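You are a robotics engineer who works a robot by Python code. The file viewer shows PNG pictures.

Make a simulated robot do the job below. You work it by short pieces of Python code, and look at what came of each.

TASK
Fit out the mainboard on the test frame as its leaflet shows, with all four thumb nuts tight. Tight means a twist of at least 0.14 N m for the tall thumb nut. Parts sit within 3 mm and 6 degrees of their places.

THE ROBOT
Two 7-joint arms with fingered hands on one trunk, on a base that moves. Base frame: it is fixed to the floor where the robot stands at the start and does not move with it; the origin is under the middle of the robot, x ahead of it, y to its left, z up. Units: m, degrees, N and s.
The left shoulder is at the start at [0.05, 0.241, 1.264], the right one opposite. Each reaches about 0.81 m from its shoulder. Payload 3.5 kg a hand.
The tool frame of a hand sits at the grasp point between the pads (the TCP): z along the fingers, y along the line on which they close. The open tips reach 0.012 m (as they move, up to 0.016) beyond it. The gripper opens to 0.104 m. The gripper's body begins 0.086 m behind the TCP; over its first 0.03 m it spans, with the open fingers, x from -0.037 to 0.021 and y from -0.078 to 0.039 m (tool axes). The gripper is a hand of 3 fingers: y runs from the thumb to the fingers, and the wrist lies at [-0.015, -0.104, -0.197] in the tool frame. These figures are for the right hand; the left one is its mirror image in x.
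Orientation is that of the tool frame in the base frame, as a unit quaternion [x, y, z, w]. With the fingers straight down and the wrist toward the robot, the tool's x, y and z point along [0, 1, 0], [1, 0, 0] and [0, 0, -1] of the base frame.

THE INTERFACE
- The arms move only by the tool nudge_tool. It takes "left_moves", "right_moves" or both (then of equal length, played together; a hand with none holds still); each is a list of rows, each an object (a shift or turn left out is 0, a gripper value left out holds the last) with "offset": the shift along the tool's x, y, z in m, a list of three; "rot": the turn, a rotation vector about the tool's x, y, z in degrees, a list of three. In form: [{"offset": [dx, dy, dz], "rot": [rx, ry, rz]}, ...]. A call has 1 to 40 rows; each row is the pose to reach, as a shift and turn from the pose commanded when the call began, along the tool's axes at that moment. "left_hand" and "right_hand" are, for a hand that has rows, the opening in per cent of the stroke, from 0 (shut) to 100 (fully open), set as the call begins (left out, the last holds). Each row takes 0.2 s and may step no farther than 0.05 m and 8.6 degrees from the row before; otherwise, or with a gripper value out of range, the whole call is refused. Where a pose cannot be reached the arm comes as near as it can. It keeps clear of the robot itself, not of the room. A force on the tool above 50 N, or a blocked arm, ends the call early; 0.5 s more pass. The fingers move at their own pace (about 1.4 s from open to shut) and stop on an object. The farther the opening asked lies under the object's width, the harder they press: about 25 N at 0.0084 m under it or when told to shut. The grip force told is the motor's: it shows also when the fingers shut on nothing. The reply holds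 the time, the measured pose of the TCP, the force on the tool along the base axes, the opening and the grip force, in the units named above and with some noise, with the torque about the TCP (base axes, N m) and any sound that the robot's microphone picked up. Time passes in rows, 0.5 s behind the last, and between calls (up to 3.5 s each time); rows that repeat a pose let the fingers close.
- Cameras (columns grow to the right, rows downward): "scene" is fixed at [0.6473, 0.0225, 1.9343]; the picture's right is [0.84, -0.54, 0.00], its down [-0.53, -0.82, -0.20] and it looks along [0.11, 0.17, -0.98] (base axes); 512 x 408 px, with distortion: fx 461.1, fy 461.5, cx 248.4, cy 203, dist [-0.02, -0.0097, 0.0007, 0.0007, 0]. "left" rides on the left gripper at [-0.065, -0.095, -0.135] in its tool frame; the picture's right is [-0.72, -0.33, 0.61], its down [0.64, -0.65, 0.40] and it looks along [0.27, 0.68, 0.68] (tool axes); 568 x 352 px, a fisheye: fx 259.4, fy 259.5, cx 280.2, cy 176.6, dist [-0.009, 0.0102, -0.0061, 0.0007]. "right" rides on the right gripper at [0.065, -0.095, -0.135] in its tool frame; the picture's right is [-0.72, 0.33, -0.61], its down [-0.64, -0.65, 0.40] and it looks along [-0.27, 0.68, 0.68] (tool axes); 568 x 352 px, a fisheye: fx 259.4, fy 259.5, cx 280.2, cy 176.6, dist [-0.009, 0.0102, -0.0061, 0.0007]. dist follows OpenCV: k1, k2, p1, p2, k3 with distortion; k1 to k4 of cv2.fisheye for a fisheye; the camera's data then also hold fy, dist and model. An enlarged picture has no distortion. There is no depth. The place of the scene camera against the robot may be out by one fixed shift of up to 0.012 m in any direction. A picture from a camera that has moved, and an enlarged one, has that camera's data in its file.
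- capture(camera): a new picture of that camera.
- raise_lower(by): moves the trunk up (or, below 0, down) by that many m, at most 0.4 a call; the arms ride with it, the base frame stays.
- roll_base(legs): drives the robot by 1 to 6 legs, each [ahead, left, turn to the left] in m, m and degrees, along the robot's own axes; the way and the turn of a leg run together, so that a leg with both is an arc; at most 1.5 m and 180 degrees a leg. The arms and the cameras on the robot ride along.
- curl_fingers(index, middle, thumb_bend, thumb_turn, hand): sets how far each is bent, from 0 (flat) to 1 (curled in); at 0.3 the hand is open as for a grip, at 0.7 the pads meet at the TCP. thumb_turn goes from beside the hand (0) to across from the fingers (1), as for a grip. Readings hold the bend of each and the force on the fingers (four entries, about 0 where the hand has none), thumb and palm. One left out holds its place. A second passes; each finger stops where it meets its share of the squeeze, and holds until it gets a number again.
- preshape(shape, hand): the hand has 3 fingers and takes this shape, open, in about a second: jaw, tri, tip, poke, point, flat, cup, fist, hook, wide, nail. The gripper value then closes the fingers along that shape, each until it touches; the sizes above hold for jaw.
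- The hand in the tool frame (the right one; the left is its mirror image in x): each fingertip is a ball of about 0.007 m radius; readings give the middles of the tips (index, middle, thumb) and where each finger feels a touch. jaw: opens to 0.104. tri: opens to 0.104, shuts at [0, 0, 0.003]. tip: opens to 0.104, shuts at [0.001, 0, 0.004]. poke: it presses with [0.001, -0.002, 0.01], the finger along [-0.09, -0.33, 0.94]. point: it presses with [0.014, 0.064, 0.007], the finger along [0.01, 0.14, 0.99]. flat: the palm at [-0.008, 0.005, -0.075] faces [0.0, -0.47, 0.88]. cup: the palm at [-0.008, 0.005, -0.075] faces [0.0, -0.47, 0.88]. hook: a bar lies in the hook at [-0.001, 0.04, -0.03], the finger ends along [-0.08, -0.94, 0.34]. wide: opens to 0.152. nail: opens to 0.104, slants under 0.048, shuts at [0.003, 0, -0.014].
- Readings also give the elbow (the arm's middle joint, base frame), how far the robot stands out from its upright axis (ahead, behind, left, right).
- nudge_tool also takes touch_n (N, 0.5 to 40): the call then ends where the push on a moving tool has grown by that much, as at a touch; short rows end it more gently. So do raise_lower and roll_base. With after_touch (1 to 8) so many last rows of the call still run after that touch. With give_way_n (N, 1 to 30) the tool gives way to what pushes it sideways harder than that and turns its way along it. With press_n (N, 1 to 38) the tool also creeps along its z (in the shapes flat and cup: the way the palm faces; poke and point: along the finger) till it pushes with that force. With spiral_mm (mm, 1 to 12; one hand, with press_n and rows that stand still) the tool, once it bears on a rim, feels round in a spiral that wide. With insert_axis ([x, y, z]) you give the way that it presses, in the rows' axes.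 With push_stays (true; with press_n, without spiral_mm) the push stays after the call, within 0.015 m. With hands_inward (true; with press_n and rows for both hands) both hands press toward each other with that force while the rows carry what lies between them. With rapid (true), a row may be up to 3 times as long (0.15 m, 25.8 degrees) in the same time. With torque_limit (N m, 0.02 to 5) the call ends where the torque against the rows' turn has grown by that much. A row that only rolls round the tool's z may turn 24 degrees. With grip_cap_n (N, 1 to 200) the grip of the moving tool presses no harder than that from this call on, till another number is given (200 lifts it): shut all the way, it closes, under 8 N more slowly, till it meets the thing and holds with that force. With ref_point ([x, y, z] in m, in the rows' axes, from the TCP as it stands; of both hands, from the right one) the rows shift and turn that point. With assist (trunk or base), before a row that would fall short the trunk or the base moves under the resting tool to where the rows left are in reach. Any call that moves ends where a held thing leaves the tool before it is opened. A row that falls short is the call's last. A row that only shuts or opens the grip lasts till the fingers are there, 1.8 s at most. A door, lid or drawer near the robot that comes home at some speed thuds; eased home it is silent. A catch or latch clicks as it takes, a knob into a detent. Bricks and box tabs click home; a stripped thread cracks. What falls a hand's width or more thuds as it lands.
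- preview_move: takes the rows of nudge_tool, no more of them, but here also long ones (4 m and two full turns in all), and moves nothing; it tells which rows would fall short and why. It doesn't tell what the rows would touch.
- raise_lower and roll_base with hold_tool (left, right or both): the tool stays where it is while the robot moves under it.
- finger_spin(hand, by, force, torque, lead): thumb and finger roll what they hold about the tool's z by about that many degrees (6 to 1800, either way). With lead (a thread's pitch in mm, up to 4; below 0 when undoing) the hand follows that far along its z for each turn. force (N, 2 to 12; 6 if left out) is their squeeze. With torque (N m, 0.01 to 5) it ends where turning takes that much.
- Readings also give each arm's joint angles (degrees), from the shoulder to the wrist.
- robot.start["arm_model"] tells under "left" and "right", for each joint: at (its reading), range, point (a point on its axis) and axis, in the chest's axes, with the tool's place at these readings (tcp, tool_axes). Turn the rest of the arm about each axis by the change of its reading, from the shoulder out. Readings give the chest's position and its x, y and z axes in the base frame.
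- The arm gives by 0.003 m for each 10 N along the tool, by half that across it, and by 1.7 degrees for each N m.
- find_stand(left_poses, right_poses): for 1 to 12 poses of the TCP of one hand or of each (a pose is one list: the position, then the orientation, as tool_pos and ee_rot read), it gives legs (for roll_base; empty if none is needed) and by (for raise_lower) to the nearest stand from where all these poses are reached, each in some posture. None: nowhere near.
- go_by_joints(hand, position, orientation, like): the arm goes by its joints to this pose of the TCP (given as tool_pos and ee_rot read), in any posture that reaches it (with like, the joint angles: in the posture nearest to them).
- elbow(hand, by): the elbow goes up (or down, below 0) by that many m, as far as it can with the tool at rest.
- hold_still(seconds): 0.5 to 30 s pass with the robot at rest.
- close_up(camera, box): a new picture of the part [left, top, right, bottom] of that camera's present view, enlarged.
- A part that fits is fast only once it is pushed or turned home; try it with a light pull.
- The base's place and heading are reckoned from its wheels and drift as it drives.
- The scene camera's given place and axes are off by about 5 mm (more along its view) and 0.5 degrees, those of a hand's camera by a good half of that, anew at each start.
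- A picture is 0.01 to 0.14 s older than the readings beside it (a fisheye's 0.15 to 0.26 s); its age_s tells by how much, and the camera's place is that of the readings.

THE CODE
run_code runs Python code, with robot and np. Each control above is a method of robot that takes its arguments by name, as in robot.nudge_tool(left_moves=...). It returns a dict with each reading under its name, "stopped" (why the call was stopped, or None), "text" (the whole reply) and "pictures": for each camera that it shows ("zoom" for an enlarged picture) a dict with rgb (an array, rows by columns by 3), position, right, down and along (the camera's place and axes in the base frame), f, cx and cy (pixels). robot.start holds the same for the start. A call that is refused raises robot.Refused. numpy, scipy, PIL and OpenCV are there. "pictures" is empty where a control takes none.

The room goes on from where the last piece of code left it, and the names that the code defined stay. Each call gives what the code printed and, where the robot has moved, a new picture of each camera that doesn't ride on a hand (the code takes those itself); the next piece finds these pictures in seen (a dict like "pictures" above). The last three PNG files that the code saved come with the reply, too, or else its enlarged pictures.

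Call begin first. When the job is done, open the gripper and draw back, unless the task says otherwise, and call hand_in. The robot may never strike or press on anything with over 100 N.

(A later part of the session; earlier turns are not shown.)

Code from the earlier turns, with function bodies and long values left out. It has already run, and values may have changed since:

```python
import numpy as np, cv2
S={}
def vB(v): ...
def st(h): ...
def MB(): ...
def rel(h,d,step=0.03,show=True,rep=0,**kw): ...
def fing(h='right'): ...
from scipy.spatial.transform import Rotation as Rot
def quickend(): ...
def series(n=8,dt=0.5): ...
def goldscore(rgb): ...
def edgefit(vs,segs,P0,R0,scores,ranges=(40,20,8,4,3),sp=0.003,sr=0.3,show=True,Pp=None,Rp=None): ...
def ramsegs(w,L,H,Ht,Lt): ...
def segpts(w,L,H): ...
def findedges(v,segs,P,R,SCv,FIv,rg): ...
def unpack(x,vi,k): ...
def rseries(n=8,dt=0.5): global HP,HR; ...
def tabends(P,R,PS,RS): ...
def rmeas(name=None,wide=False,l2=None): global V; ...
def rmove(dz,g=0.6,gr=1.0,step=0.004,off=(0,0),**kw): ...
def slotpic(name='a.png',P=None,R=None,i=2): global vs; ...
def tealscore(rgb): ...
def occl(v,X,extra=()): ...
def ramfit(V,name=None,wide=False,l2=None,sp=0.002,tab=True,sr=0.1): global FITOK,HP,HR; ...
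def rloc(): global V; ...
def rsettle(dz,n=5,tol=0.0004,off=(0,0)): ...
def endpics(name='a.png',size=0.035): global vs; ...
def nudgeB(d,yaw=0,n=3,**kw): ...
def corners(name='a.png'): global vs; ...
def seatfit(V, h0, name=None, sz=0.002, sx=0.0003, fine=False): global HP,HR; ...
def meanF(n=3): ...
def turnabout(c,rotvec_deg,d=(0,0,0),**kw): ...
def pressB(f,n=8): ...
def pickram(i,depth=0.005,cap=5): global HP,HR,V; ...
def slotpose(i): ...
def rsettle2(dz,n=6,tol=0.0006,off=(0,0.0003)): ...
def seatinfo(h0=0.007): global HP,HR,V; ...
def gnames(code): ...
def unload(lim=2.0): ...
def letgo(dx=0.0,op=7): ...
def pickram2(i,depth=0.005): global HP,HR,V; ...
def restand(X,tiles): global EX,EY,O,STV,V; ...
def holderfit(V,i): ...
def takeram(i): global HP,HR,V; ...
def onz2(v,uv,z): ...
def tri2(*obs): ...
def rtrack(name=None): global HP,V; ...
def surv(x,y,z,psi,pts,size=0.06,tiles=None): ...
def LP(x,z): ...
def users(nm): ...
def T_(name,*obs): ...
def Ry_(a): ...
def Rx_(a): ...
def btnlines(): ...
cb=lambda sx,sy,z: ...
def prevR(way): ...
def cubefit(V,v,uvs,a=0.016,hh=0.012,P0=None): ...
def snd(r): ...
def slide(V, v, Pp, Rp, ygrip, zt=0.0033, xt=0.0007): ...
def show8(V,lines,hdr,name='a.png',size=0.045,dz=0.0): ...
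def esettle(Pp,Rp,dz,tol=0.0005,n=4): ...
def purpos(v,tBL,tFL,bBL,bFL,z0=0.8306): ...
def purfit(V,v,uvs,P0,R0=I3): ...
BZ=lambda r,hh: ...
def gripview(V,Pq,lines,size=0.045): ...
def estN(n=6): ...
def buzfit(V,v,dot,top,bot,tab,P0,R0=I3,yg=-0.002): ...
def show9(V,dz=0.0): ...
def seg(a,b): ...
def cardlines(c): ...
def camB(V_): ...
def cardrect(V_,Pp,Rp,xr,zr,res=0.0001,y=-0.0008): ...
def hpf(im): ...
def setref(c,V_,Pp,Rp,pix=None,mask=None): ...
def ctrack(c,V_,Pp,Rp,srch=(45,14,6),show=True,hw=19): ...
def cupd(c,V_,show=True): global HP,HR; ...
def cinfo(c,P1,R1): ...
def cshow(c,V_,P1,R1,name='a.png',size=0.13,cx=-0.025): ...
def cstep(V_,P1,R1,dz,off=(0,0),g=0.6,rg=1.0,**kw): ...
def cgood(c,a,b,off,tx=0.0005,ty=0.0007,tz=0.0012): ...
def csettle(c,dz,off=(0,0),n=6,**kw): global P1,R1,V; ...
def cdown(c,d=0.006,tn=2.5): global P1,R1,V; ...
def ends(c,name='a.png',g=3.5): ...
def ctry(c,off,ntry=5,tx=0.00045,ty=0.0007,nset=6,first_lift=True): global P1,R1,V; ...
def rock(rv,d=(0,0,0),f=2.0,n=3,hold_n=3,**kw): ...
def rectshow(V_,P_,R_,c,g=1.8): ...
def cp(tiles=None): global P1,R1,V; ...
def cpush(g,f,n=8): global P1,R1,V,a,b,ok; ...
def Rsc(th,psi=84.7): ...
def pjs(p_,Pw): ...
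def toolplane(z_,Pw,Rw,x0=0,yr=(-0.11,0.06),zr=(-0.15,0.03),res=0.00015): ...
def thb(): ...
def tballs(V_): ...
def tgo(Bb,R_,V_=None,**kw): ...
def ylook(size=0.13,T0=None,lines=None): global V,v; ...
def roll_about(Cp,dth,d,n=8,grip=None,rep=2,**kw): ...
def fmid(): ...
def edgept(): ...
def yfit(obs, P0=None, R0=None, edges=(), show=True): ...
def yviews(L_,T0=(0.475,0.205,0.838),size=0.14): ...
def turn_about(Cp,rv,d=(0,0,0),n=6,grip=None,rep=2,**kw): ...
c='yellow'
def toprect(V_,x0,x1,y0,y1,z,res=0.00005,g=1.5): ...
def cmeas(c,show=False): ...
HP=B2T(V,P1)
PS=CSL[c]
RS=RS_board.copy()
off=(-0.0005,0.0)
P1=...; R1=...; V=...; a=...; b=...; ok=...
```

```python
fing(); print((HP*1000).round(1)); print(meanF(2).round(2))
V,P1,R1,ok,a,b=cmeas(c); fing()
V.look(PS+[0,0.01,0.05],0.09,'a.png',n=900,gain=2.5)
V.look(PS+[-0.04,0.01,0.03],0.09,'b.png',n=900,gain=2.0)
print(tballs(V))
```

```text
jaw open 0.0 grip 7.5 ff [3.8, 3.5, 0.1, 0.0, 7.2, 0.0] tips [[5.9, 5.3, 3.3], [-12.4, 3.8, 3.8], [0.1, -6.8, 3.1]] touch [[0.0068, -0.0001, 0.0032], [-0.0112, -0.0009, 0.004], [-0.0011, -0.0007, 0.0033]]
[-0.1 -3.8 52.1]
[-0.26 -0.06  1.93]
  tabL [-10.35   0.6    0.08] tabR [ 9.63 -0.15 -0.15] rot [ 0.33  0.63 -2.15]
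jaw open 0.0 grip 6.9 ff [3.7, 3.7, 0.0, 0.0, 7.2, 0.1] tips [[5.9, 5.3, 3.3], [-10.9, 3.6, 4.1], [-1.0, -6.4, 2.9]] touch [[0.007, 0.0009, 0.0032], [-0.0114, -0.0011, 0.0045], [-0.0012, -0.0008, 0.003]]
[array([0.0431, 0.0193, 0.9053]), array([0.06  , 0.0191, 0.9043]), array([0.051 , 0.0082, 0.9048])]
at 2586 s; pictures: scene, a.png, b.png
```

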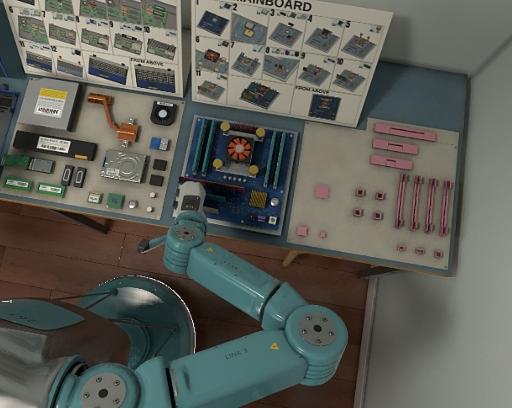

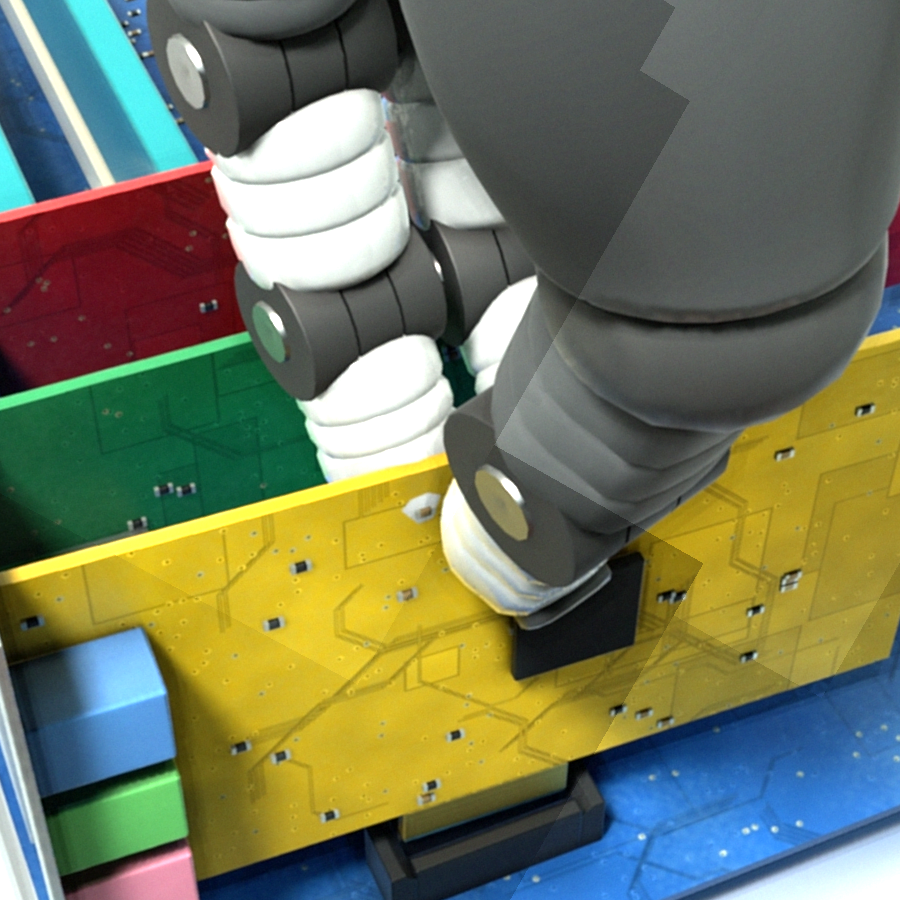

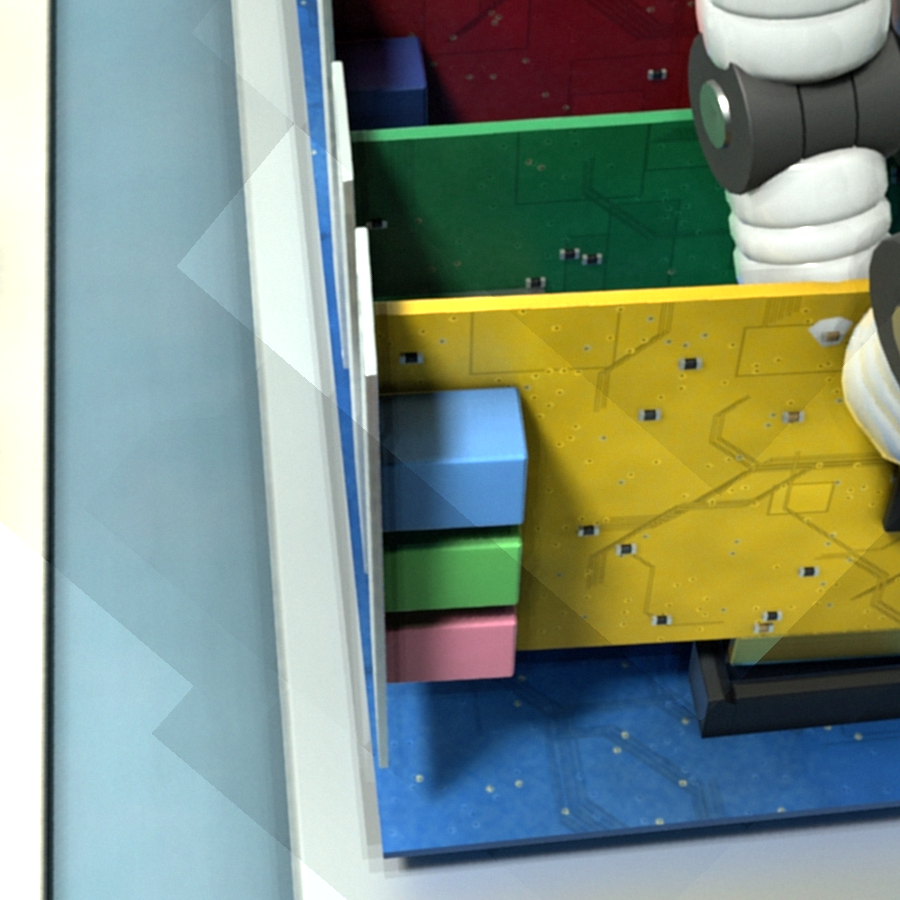

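```python
rock((0,0,1.9),(0.0003,-0.0001,0),f=1.5,n=4,hold_n=3)
V,P1,R1,ok,a,b=cmeas(c); st('right')
if ok and abs((a[0]+b[0])/2)<0.0006 and max(abs(a[1]),abs(b[1]))<0.0006:
    pressB(4.5,6)
    V,P1,R1,ok,a,b=cmeas(c); st('right')
fing(); ends(c)
```

```text
tabL [-10.27   0.21   0.07] tabR [ 9.73  0.15 -0.28] rot [ 0.67  1.01 -0.17]
right B [ 50.9  14.5 907.1] psi 96.9 z [-0.008  0.069 -0.998] F [-0.2 -0.8  0.5] T [ 0.    0.03 -0.02] open 0.0 grip 7.0 q [58, 67, -91, 129, 14, -59, 79] elb [ 312. -221. 1196.] stop None
  tabL [-10.52  -0.04  -0.67] tabR [ 9.48 -0.11 -1.07] rot [-0.24  1.16 -0.2 ]
right B [ 49.7  15.3 907. ] psi 96.9 z [-0.009  0.071 -0.997] F [-0.6  0.2  4.3] T [-0.01  0.04 -0.02] open 0.0 grip 7.0 q [58, 67, -91, 129, 14, -58, 79] elb [ 312. -220. 1193.] stop None
jaw open 0.0 grip 7.0 ff [3.9, 3.7, 0.0, 0.0, 7.6, 0.1] tips [[5.9, 5.3, 3.3], [-10.9, 3.6, 4.1], [-1.0, -6.4, 2.9]] touch [[0.0072, 0.0007, 0.0031], [-0.0105, -0.0009, 0.0041], [-0.0005, -0.0014, 0.0031]]
at 2589 s; pictures: scene, a.png, b.png
```

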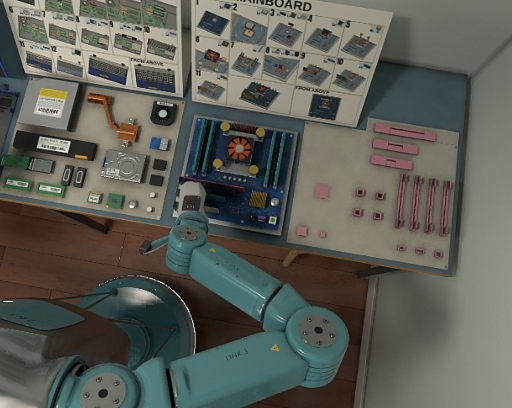

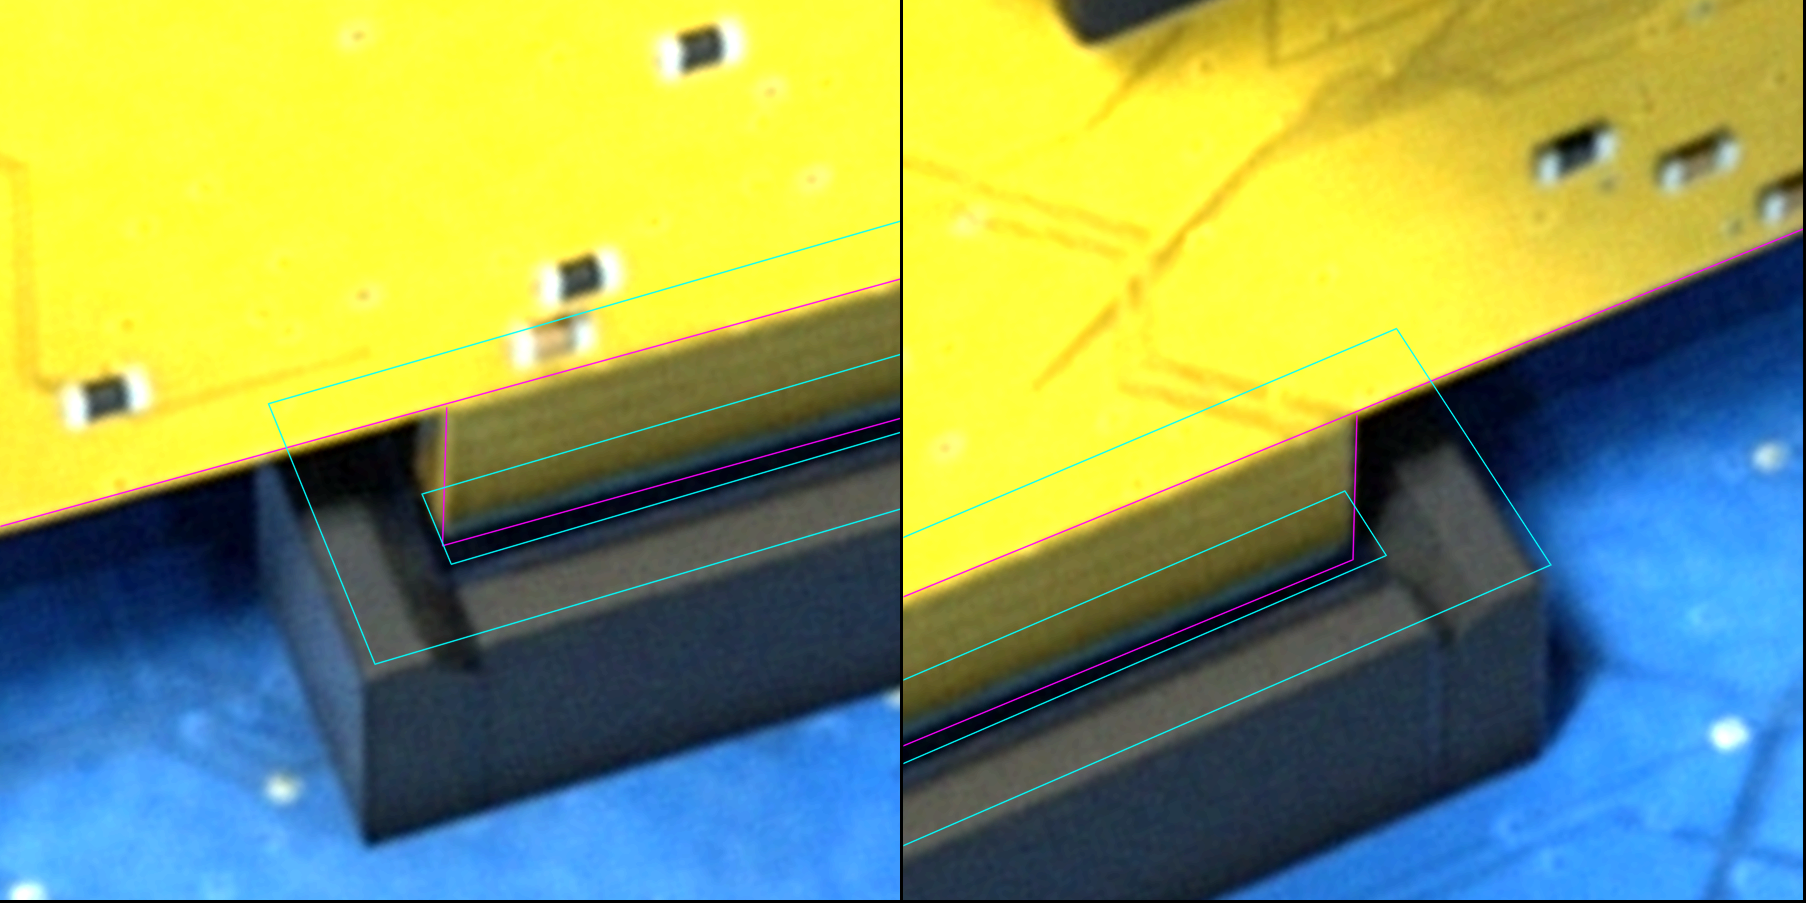

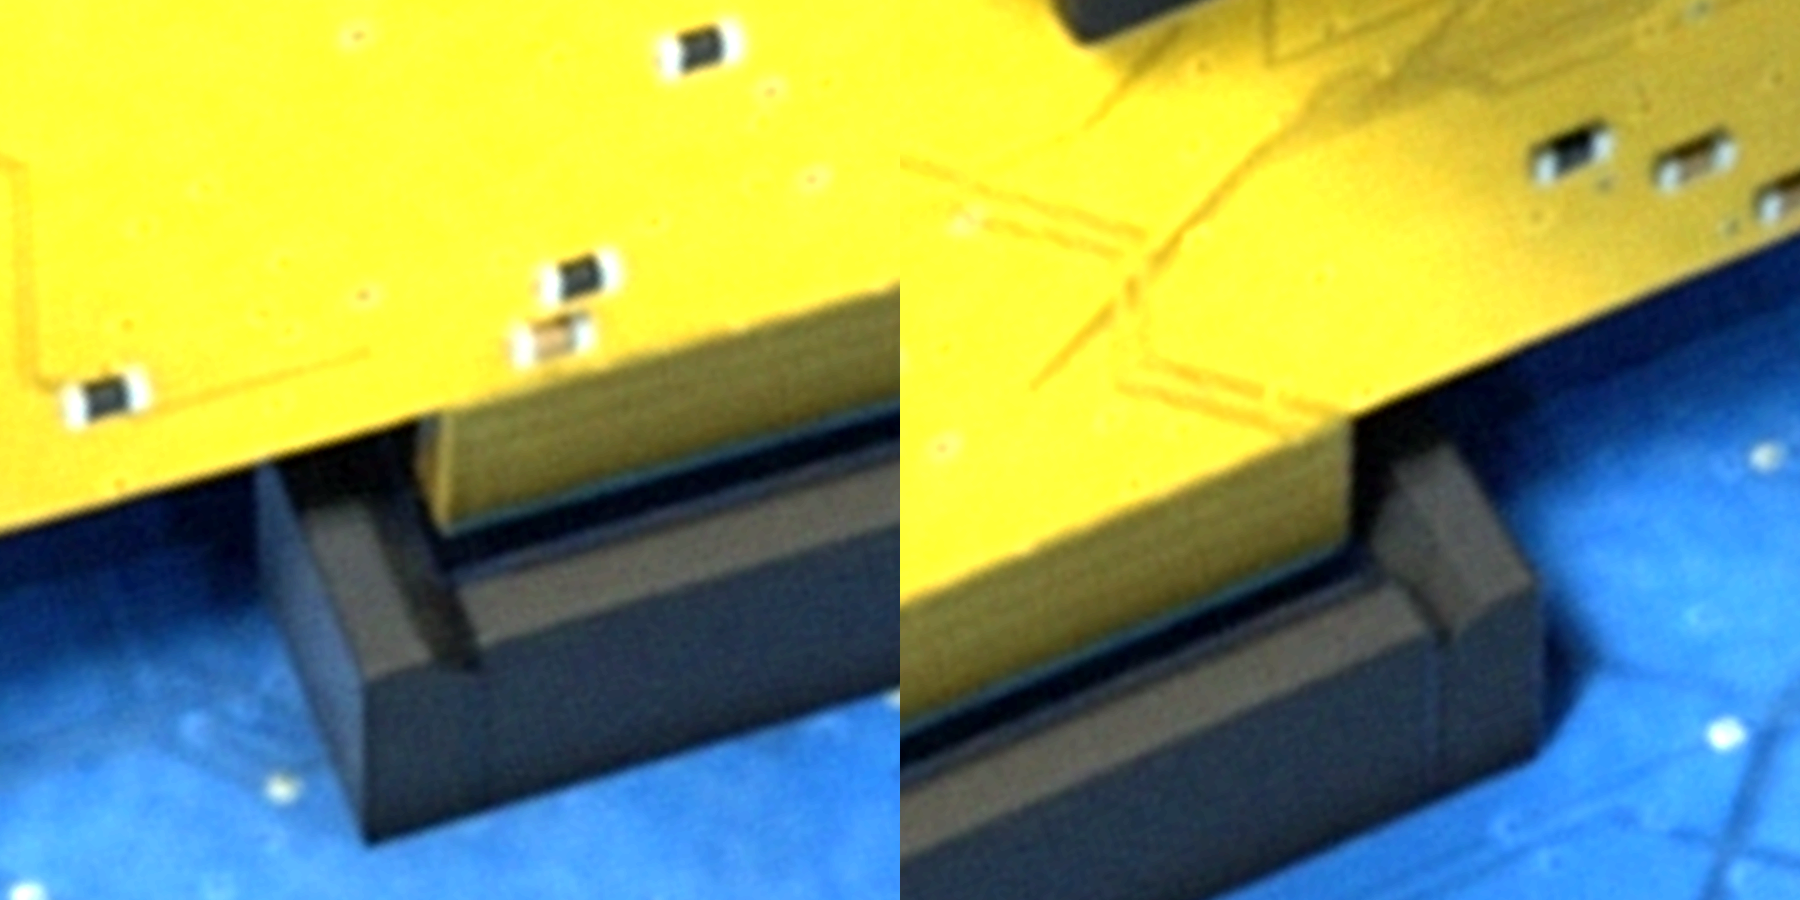

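```python
cpush(11,8)
ends(c)
```

```text
grip 11 press 8 F [-0.3 -0.   7.1] stop None []
  tabL [-10.09  -0.32  -1.41] tabR [ 9.88  0.63 -1.7 ] rot [-0.12  0.83  2.72]
  HP [ 0.1 -4.1 51.7]
jaw open 0.0 grip 11.4 ff [7.5, 5.1, 0.1, 0.1, 12.6, 0.0] tips [[6.6, 5.0, 3.8], [-10.9, 3.6, 4.1], [-0.8, -6.4, 2.3]] touch [[0.0078, 0.0006, 0.0028], [-0.011, -0.0009, 0.0043], [-0.001, -0.0011, 0.0034]]
at 2591 s; pictures: scene, a.png, b.png
```

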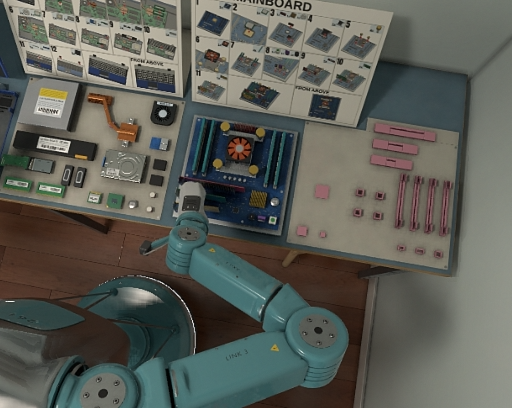

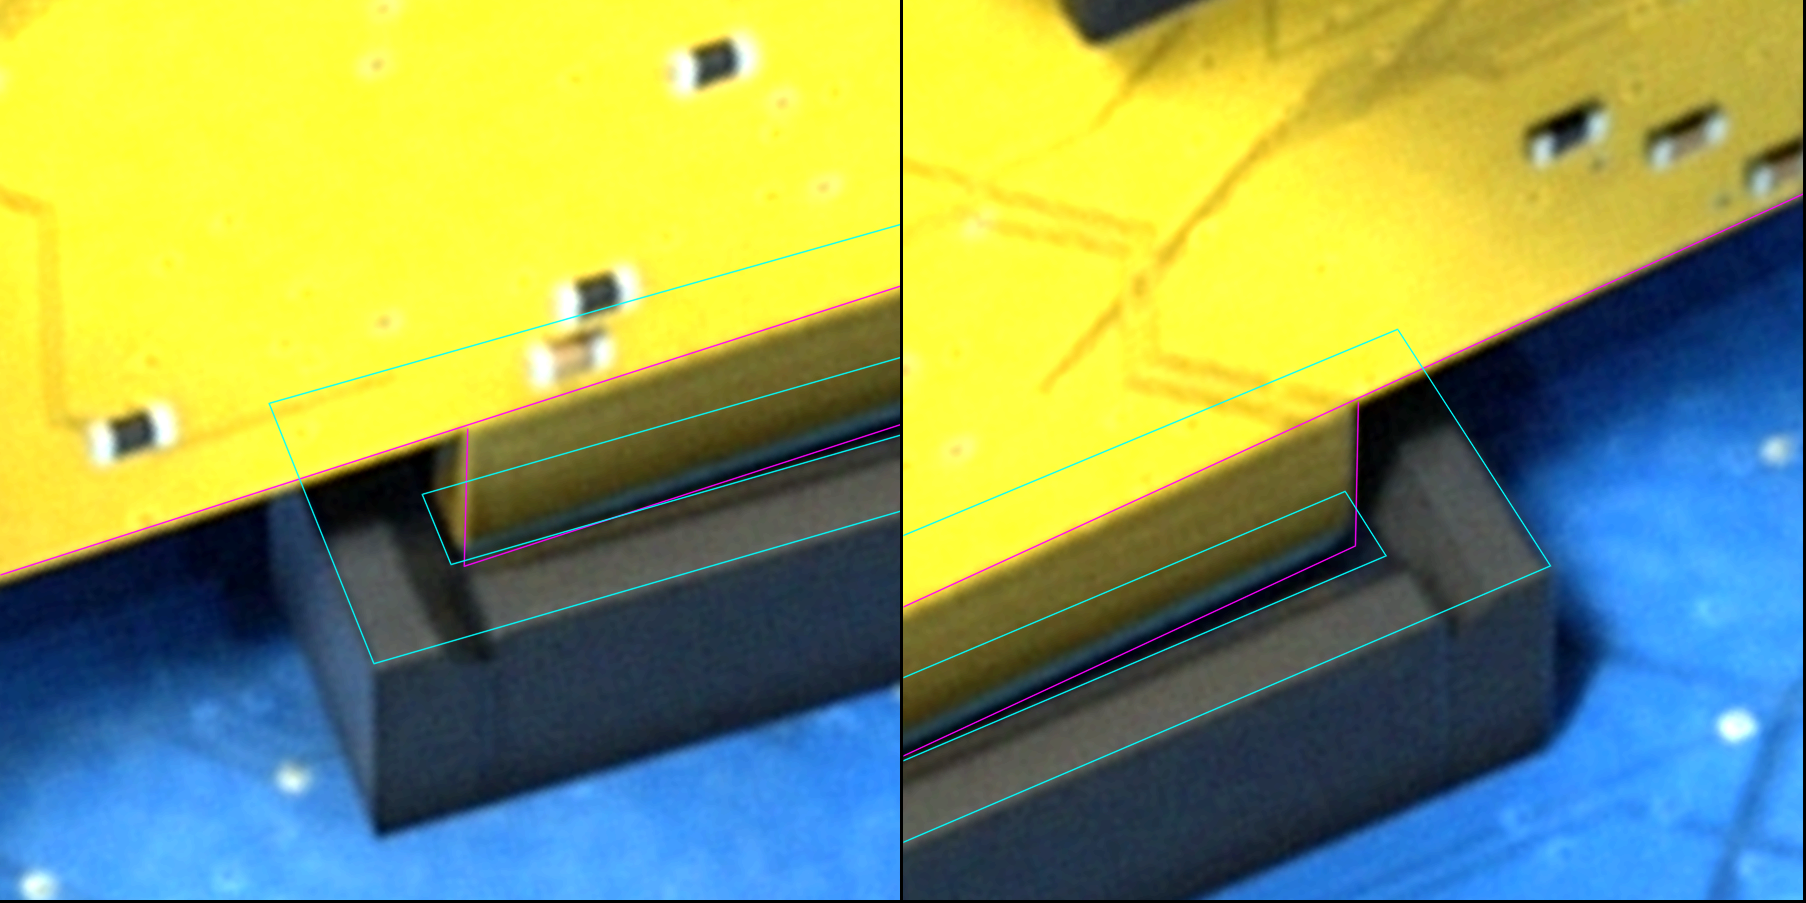

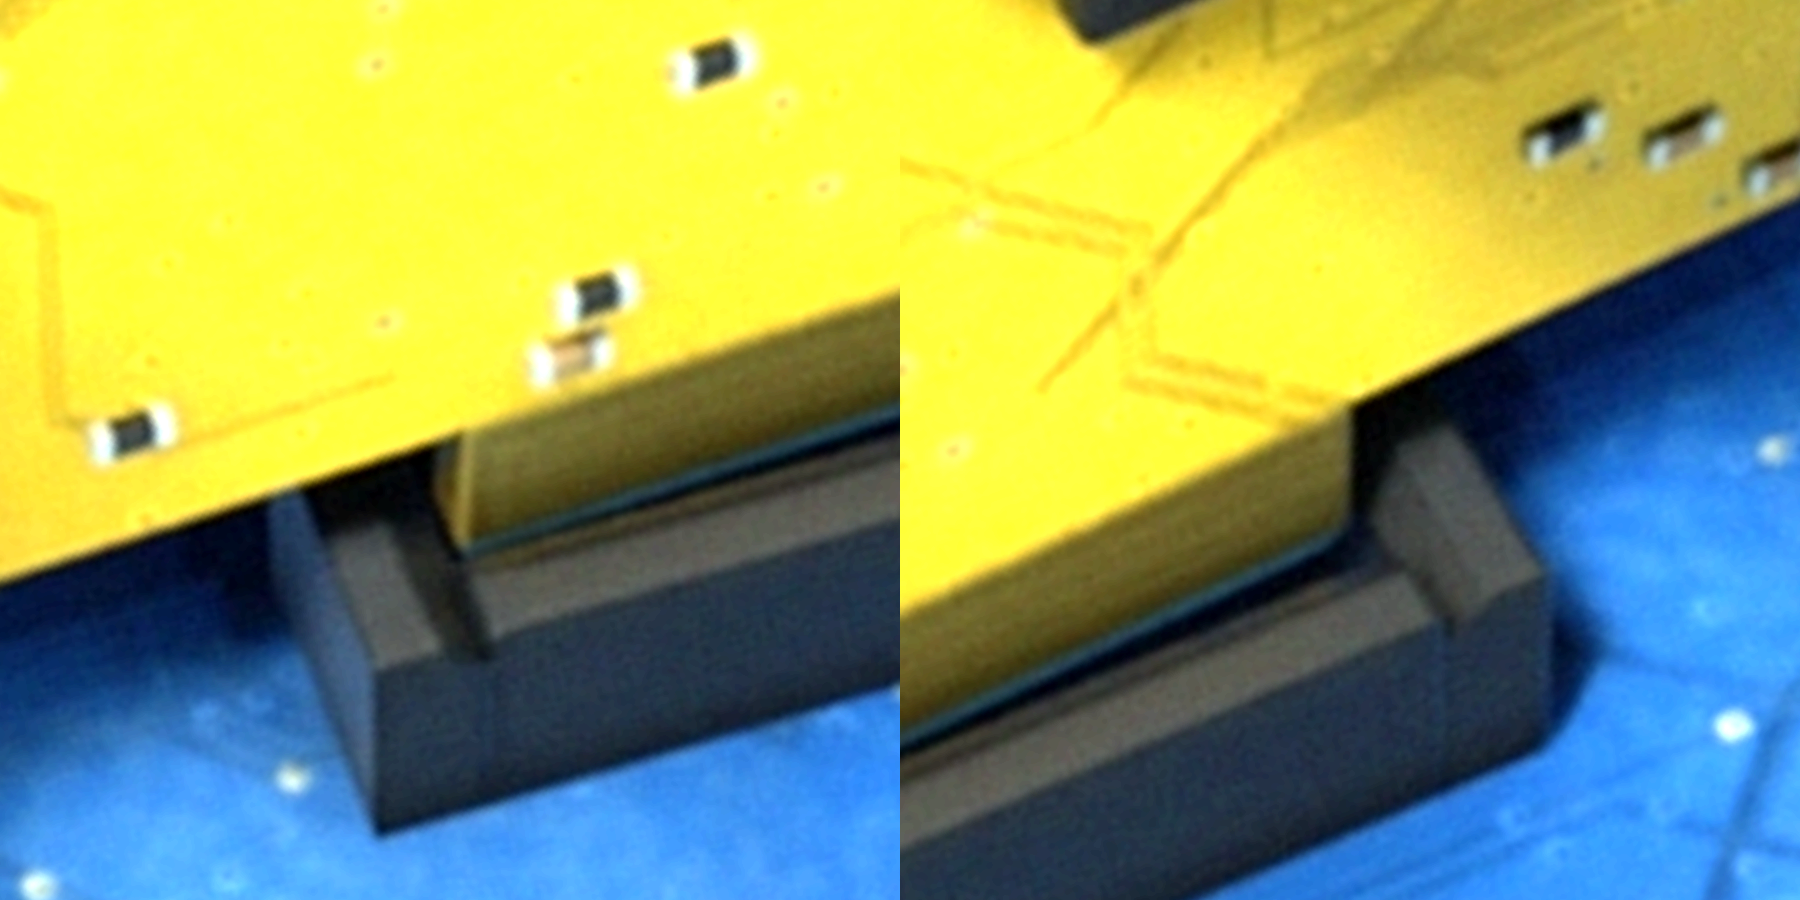

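```python
rock((0,-0.3,-3.0),(-0.0003,0,0),f=7,n=5,hold_n=3)
V,P1,R1,ok,a,b=cmeas(c); st('right'); fing()
rv=np.degrees(Rot.from_matrix(R1@RS.T).as_rotvec())
if ok and np.abs(rv).max()<2:
    cpush(15,11)
ends(c)
```

```text
tabL [-10.3    0.23  -1.64] tabR [ 9.7   0.21 -1.51] rot [-0.25 -0.38 -0.07]
right B [ 47.9  12.7 906.6] psi 94.0 z [ 0.004  0.076 -0.997] F [0.  0.  6.7] T [0.01 0.01 0.02] open 0.0 grip 11.7 q [57, 65, -91, 129, 12, -62, 82] elb [ 309. -217. 1187.] stop None
jaw open 0.0 grip 11.7 ff [7.6, 5.4, 0.0, 0.0, 12.9, 0.0] tips [[6.2, 6.1, 3.7], [-10.8, 4.8, 4.2], [0.6, -5.6, 3.3]] touch [[0.0072, 0.0016, 0.0033], [-0.0108, 0.0007, 0.0039], [-0.0013, -0.0015, 0.0027]]
grip 15 press 11 F [0.3 0.2 9.5] stop None []
  tabL [-10.28   0.05  -2.45] tabR [ 9.72  0.05 -2.24] rot [-1.  -0.6  0. ]
  HP [-0.2 -4.9 51.3]
jaw open 0.0 grip 14.6 ff [9.7, 7.5, 0.1, 0.1, 17.2, 0.1] tips [[6.3, 5.2, 3.5], [-10.8, 4.7, 6.0], [0.6, -5.6, 3.3]] touch [[0.0071, 0.0005, 0.003], [-0.0094, -0.0001, 0.0039], [0.0004, -0.0013, 0.0031]]
at 2595 s; pictures: scene, a.png, b.png
```

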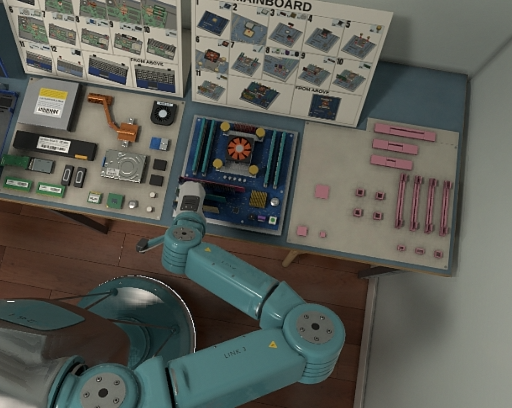

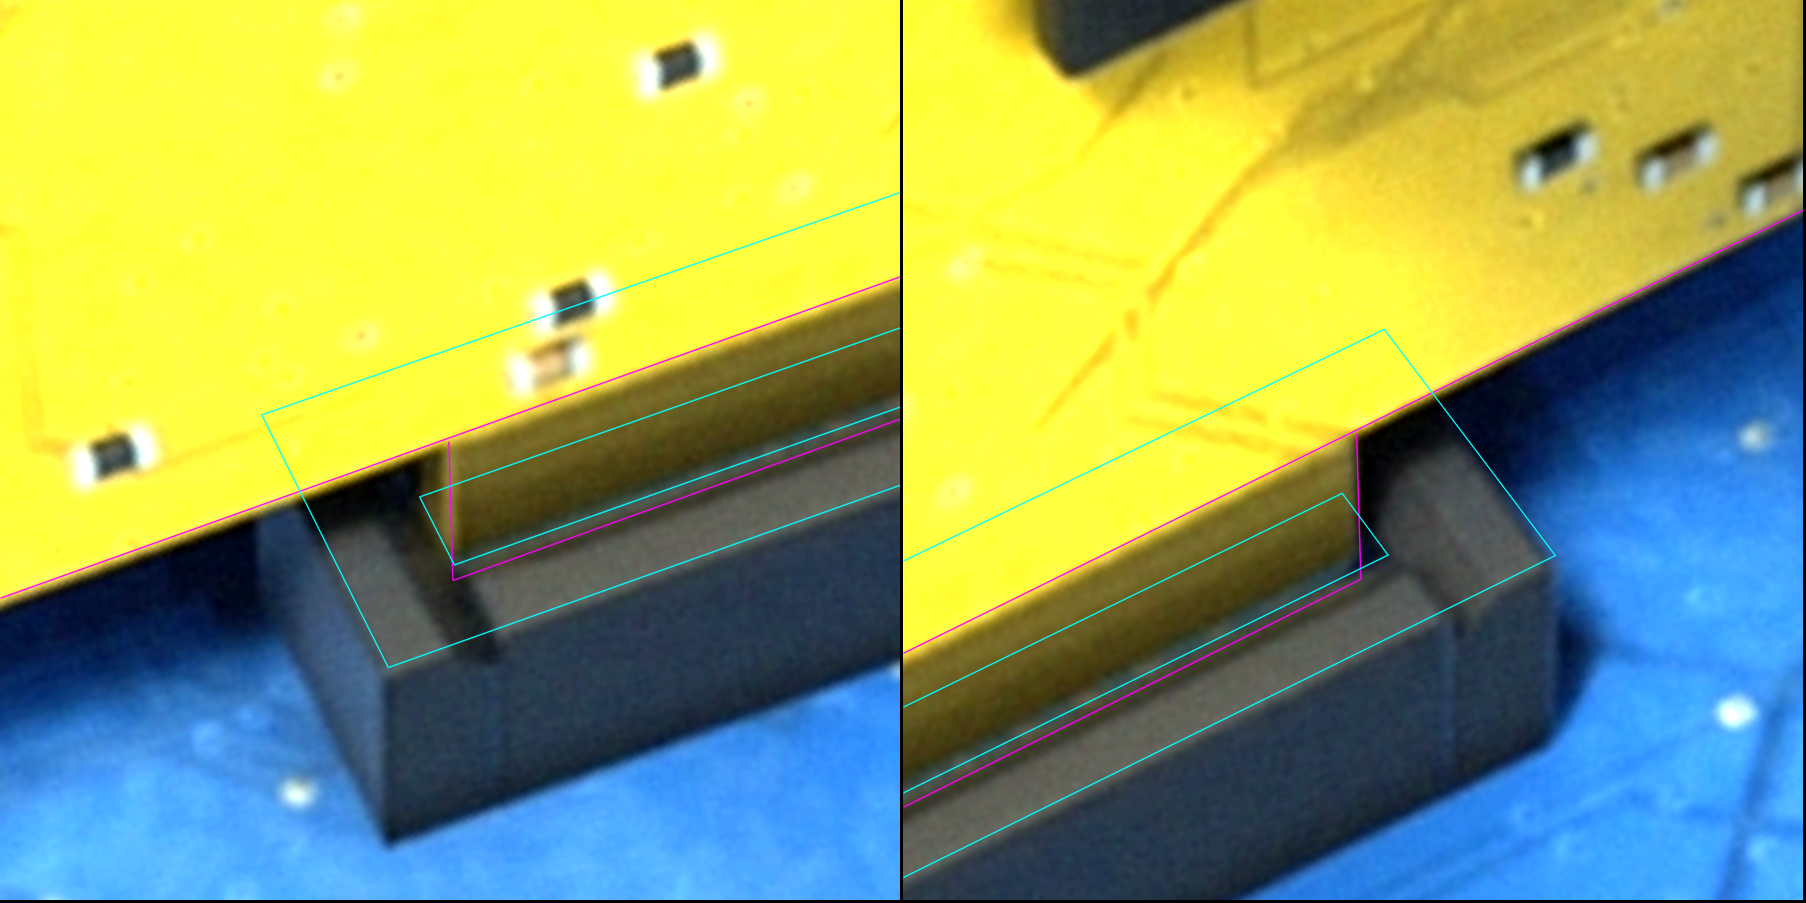

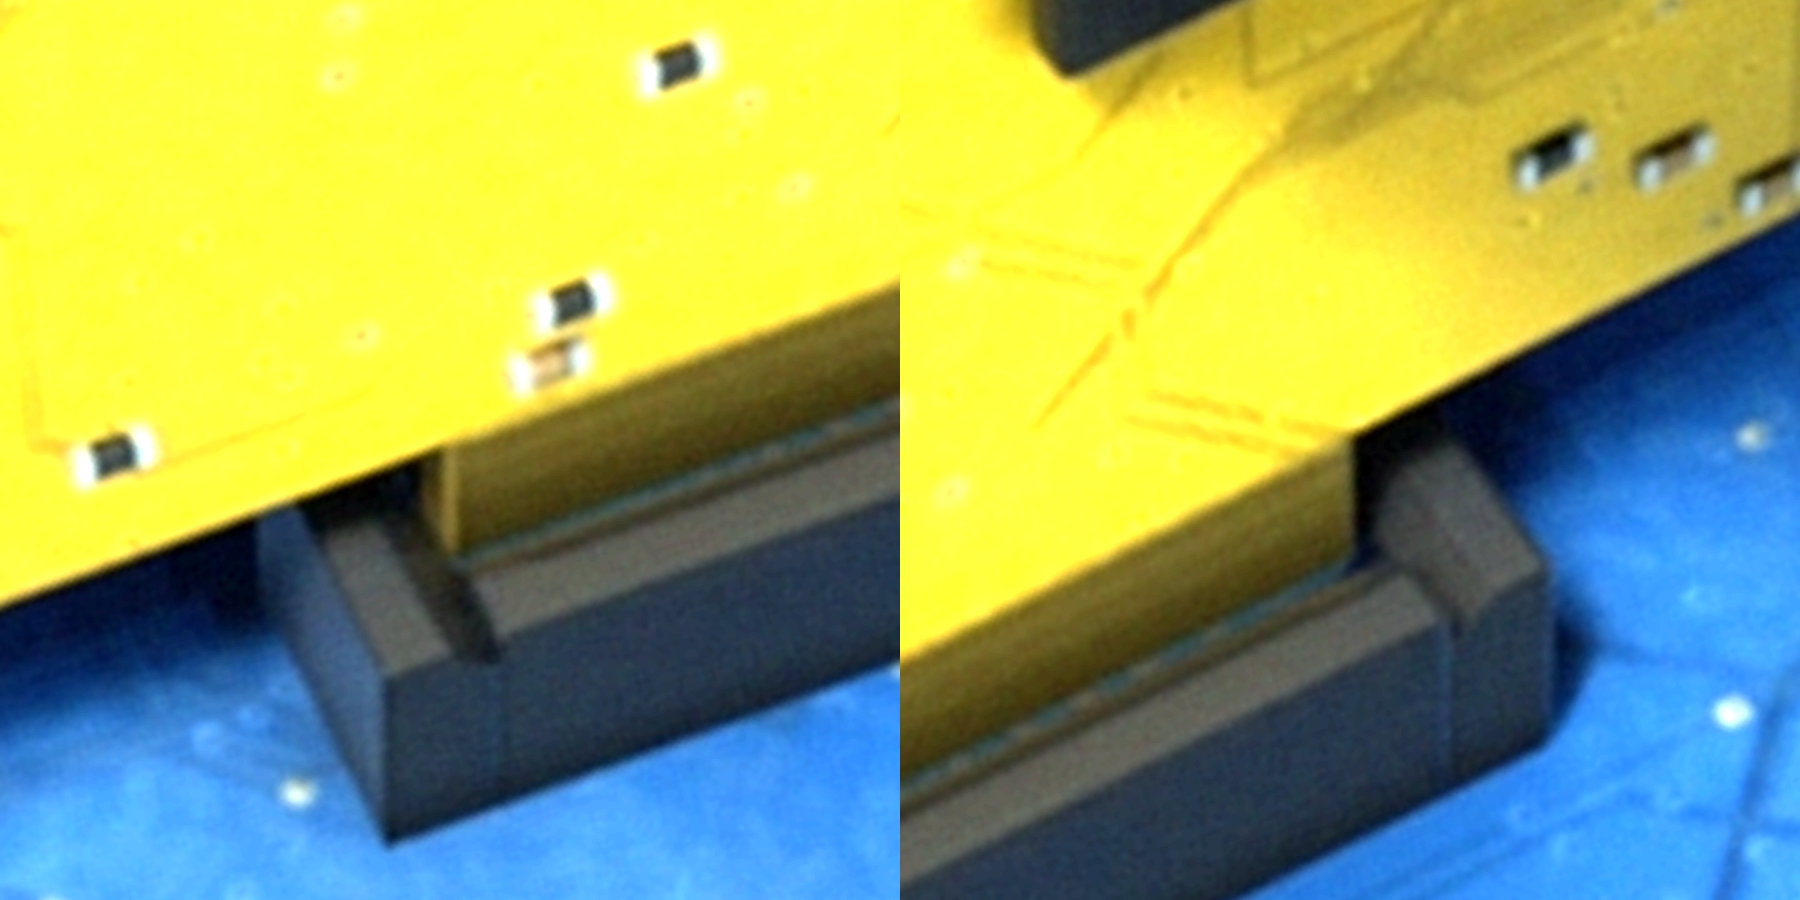

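```python
cpush(20,16,n=10)
st('right')
ends(c)
V.look(PS+[0,0.01,0.04],0.13,'c.png',n=900,gain=2.0)
```

```text
grip 20 press 16 F [-0.1  0.2 14.4] stop None []
  tabL [-10.01   0.28  -4.01] tabR [ 9.99  0.02 -3.92] rot [-1.47 -0.24 -0.75]
  HP [-0.1 -5.3 50.6]
jaw open 0.0 grip 19.8 ff [12.9, 9.6, 0.1, 0.0, 22.6, 0.0] tips [[5.9, 5.6, 3.6], [-11.1, 4.1, 4.3], [0.6, -5.6, 3.3]] touch [[0.0067, 0.0016, 0.0028], [-0.0103, 0.0, 0.0041], [-0.0007, -0.0012, 0.0029]]
right B [ 47.6  14.8 902.4] psi 94.1 z [ 0.002  0.081 -0.997] F [-0.5 -0.5 16.3] T [ 0.01 -0.05 -0.02] open 0.0 grip 19.8 q [57, 65, -91, 128, 12, -62, 82] elb [ 305. -217. 1182.] stop None
at 2597 s; pictures: scene, a.png, b.png, c.png
```

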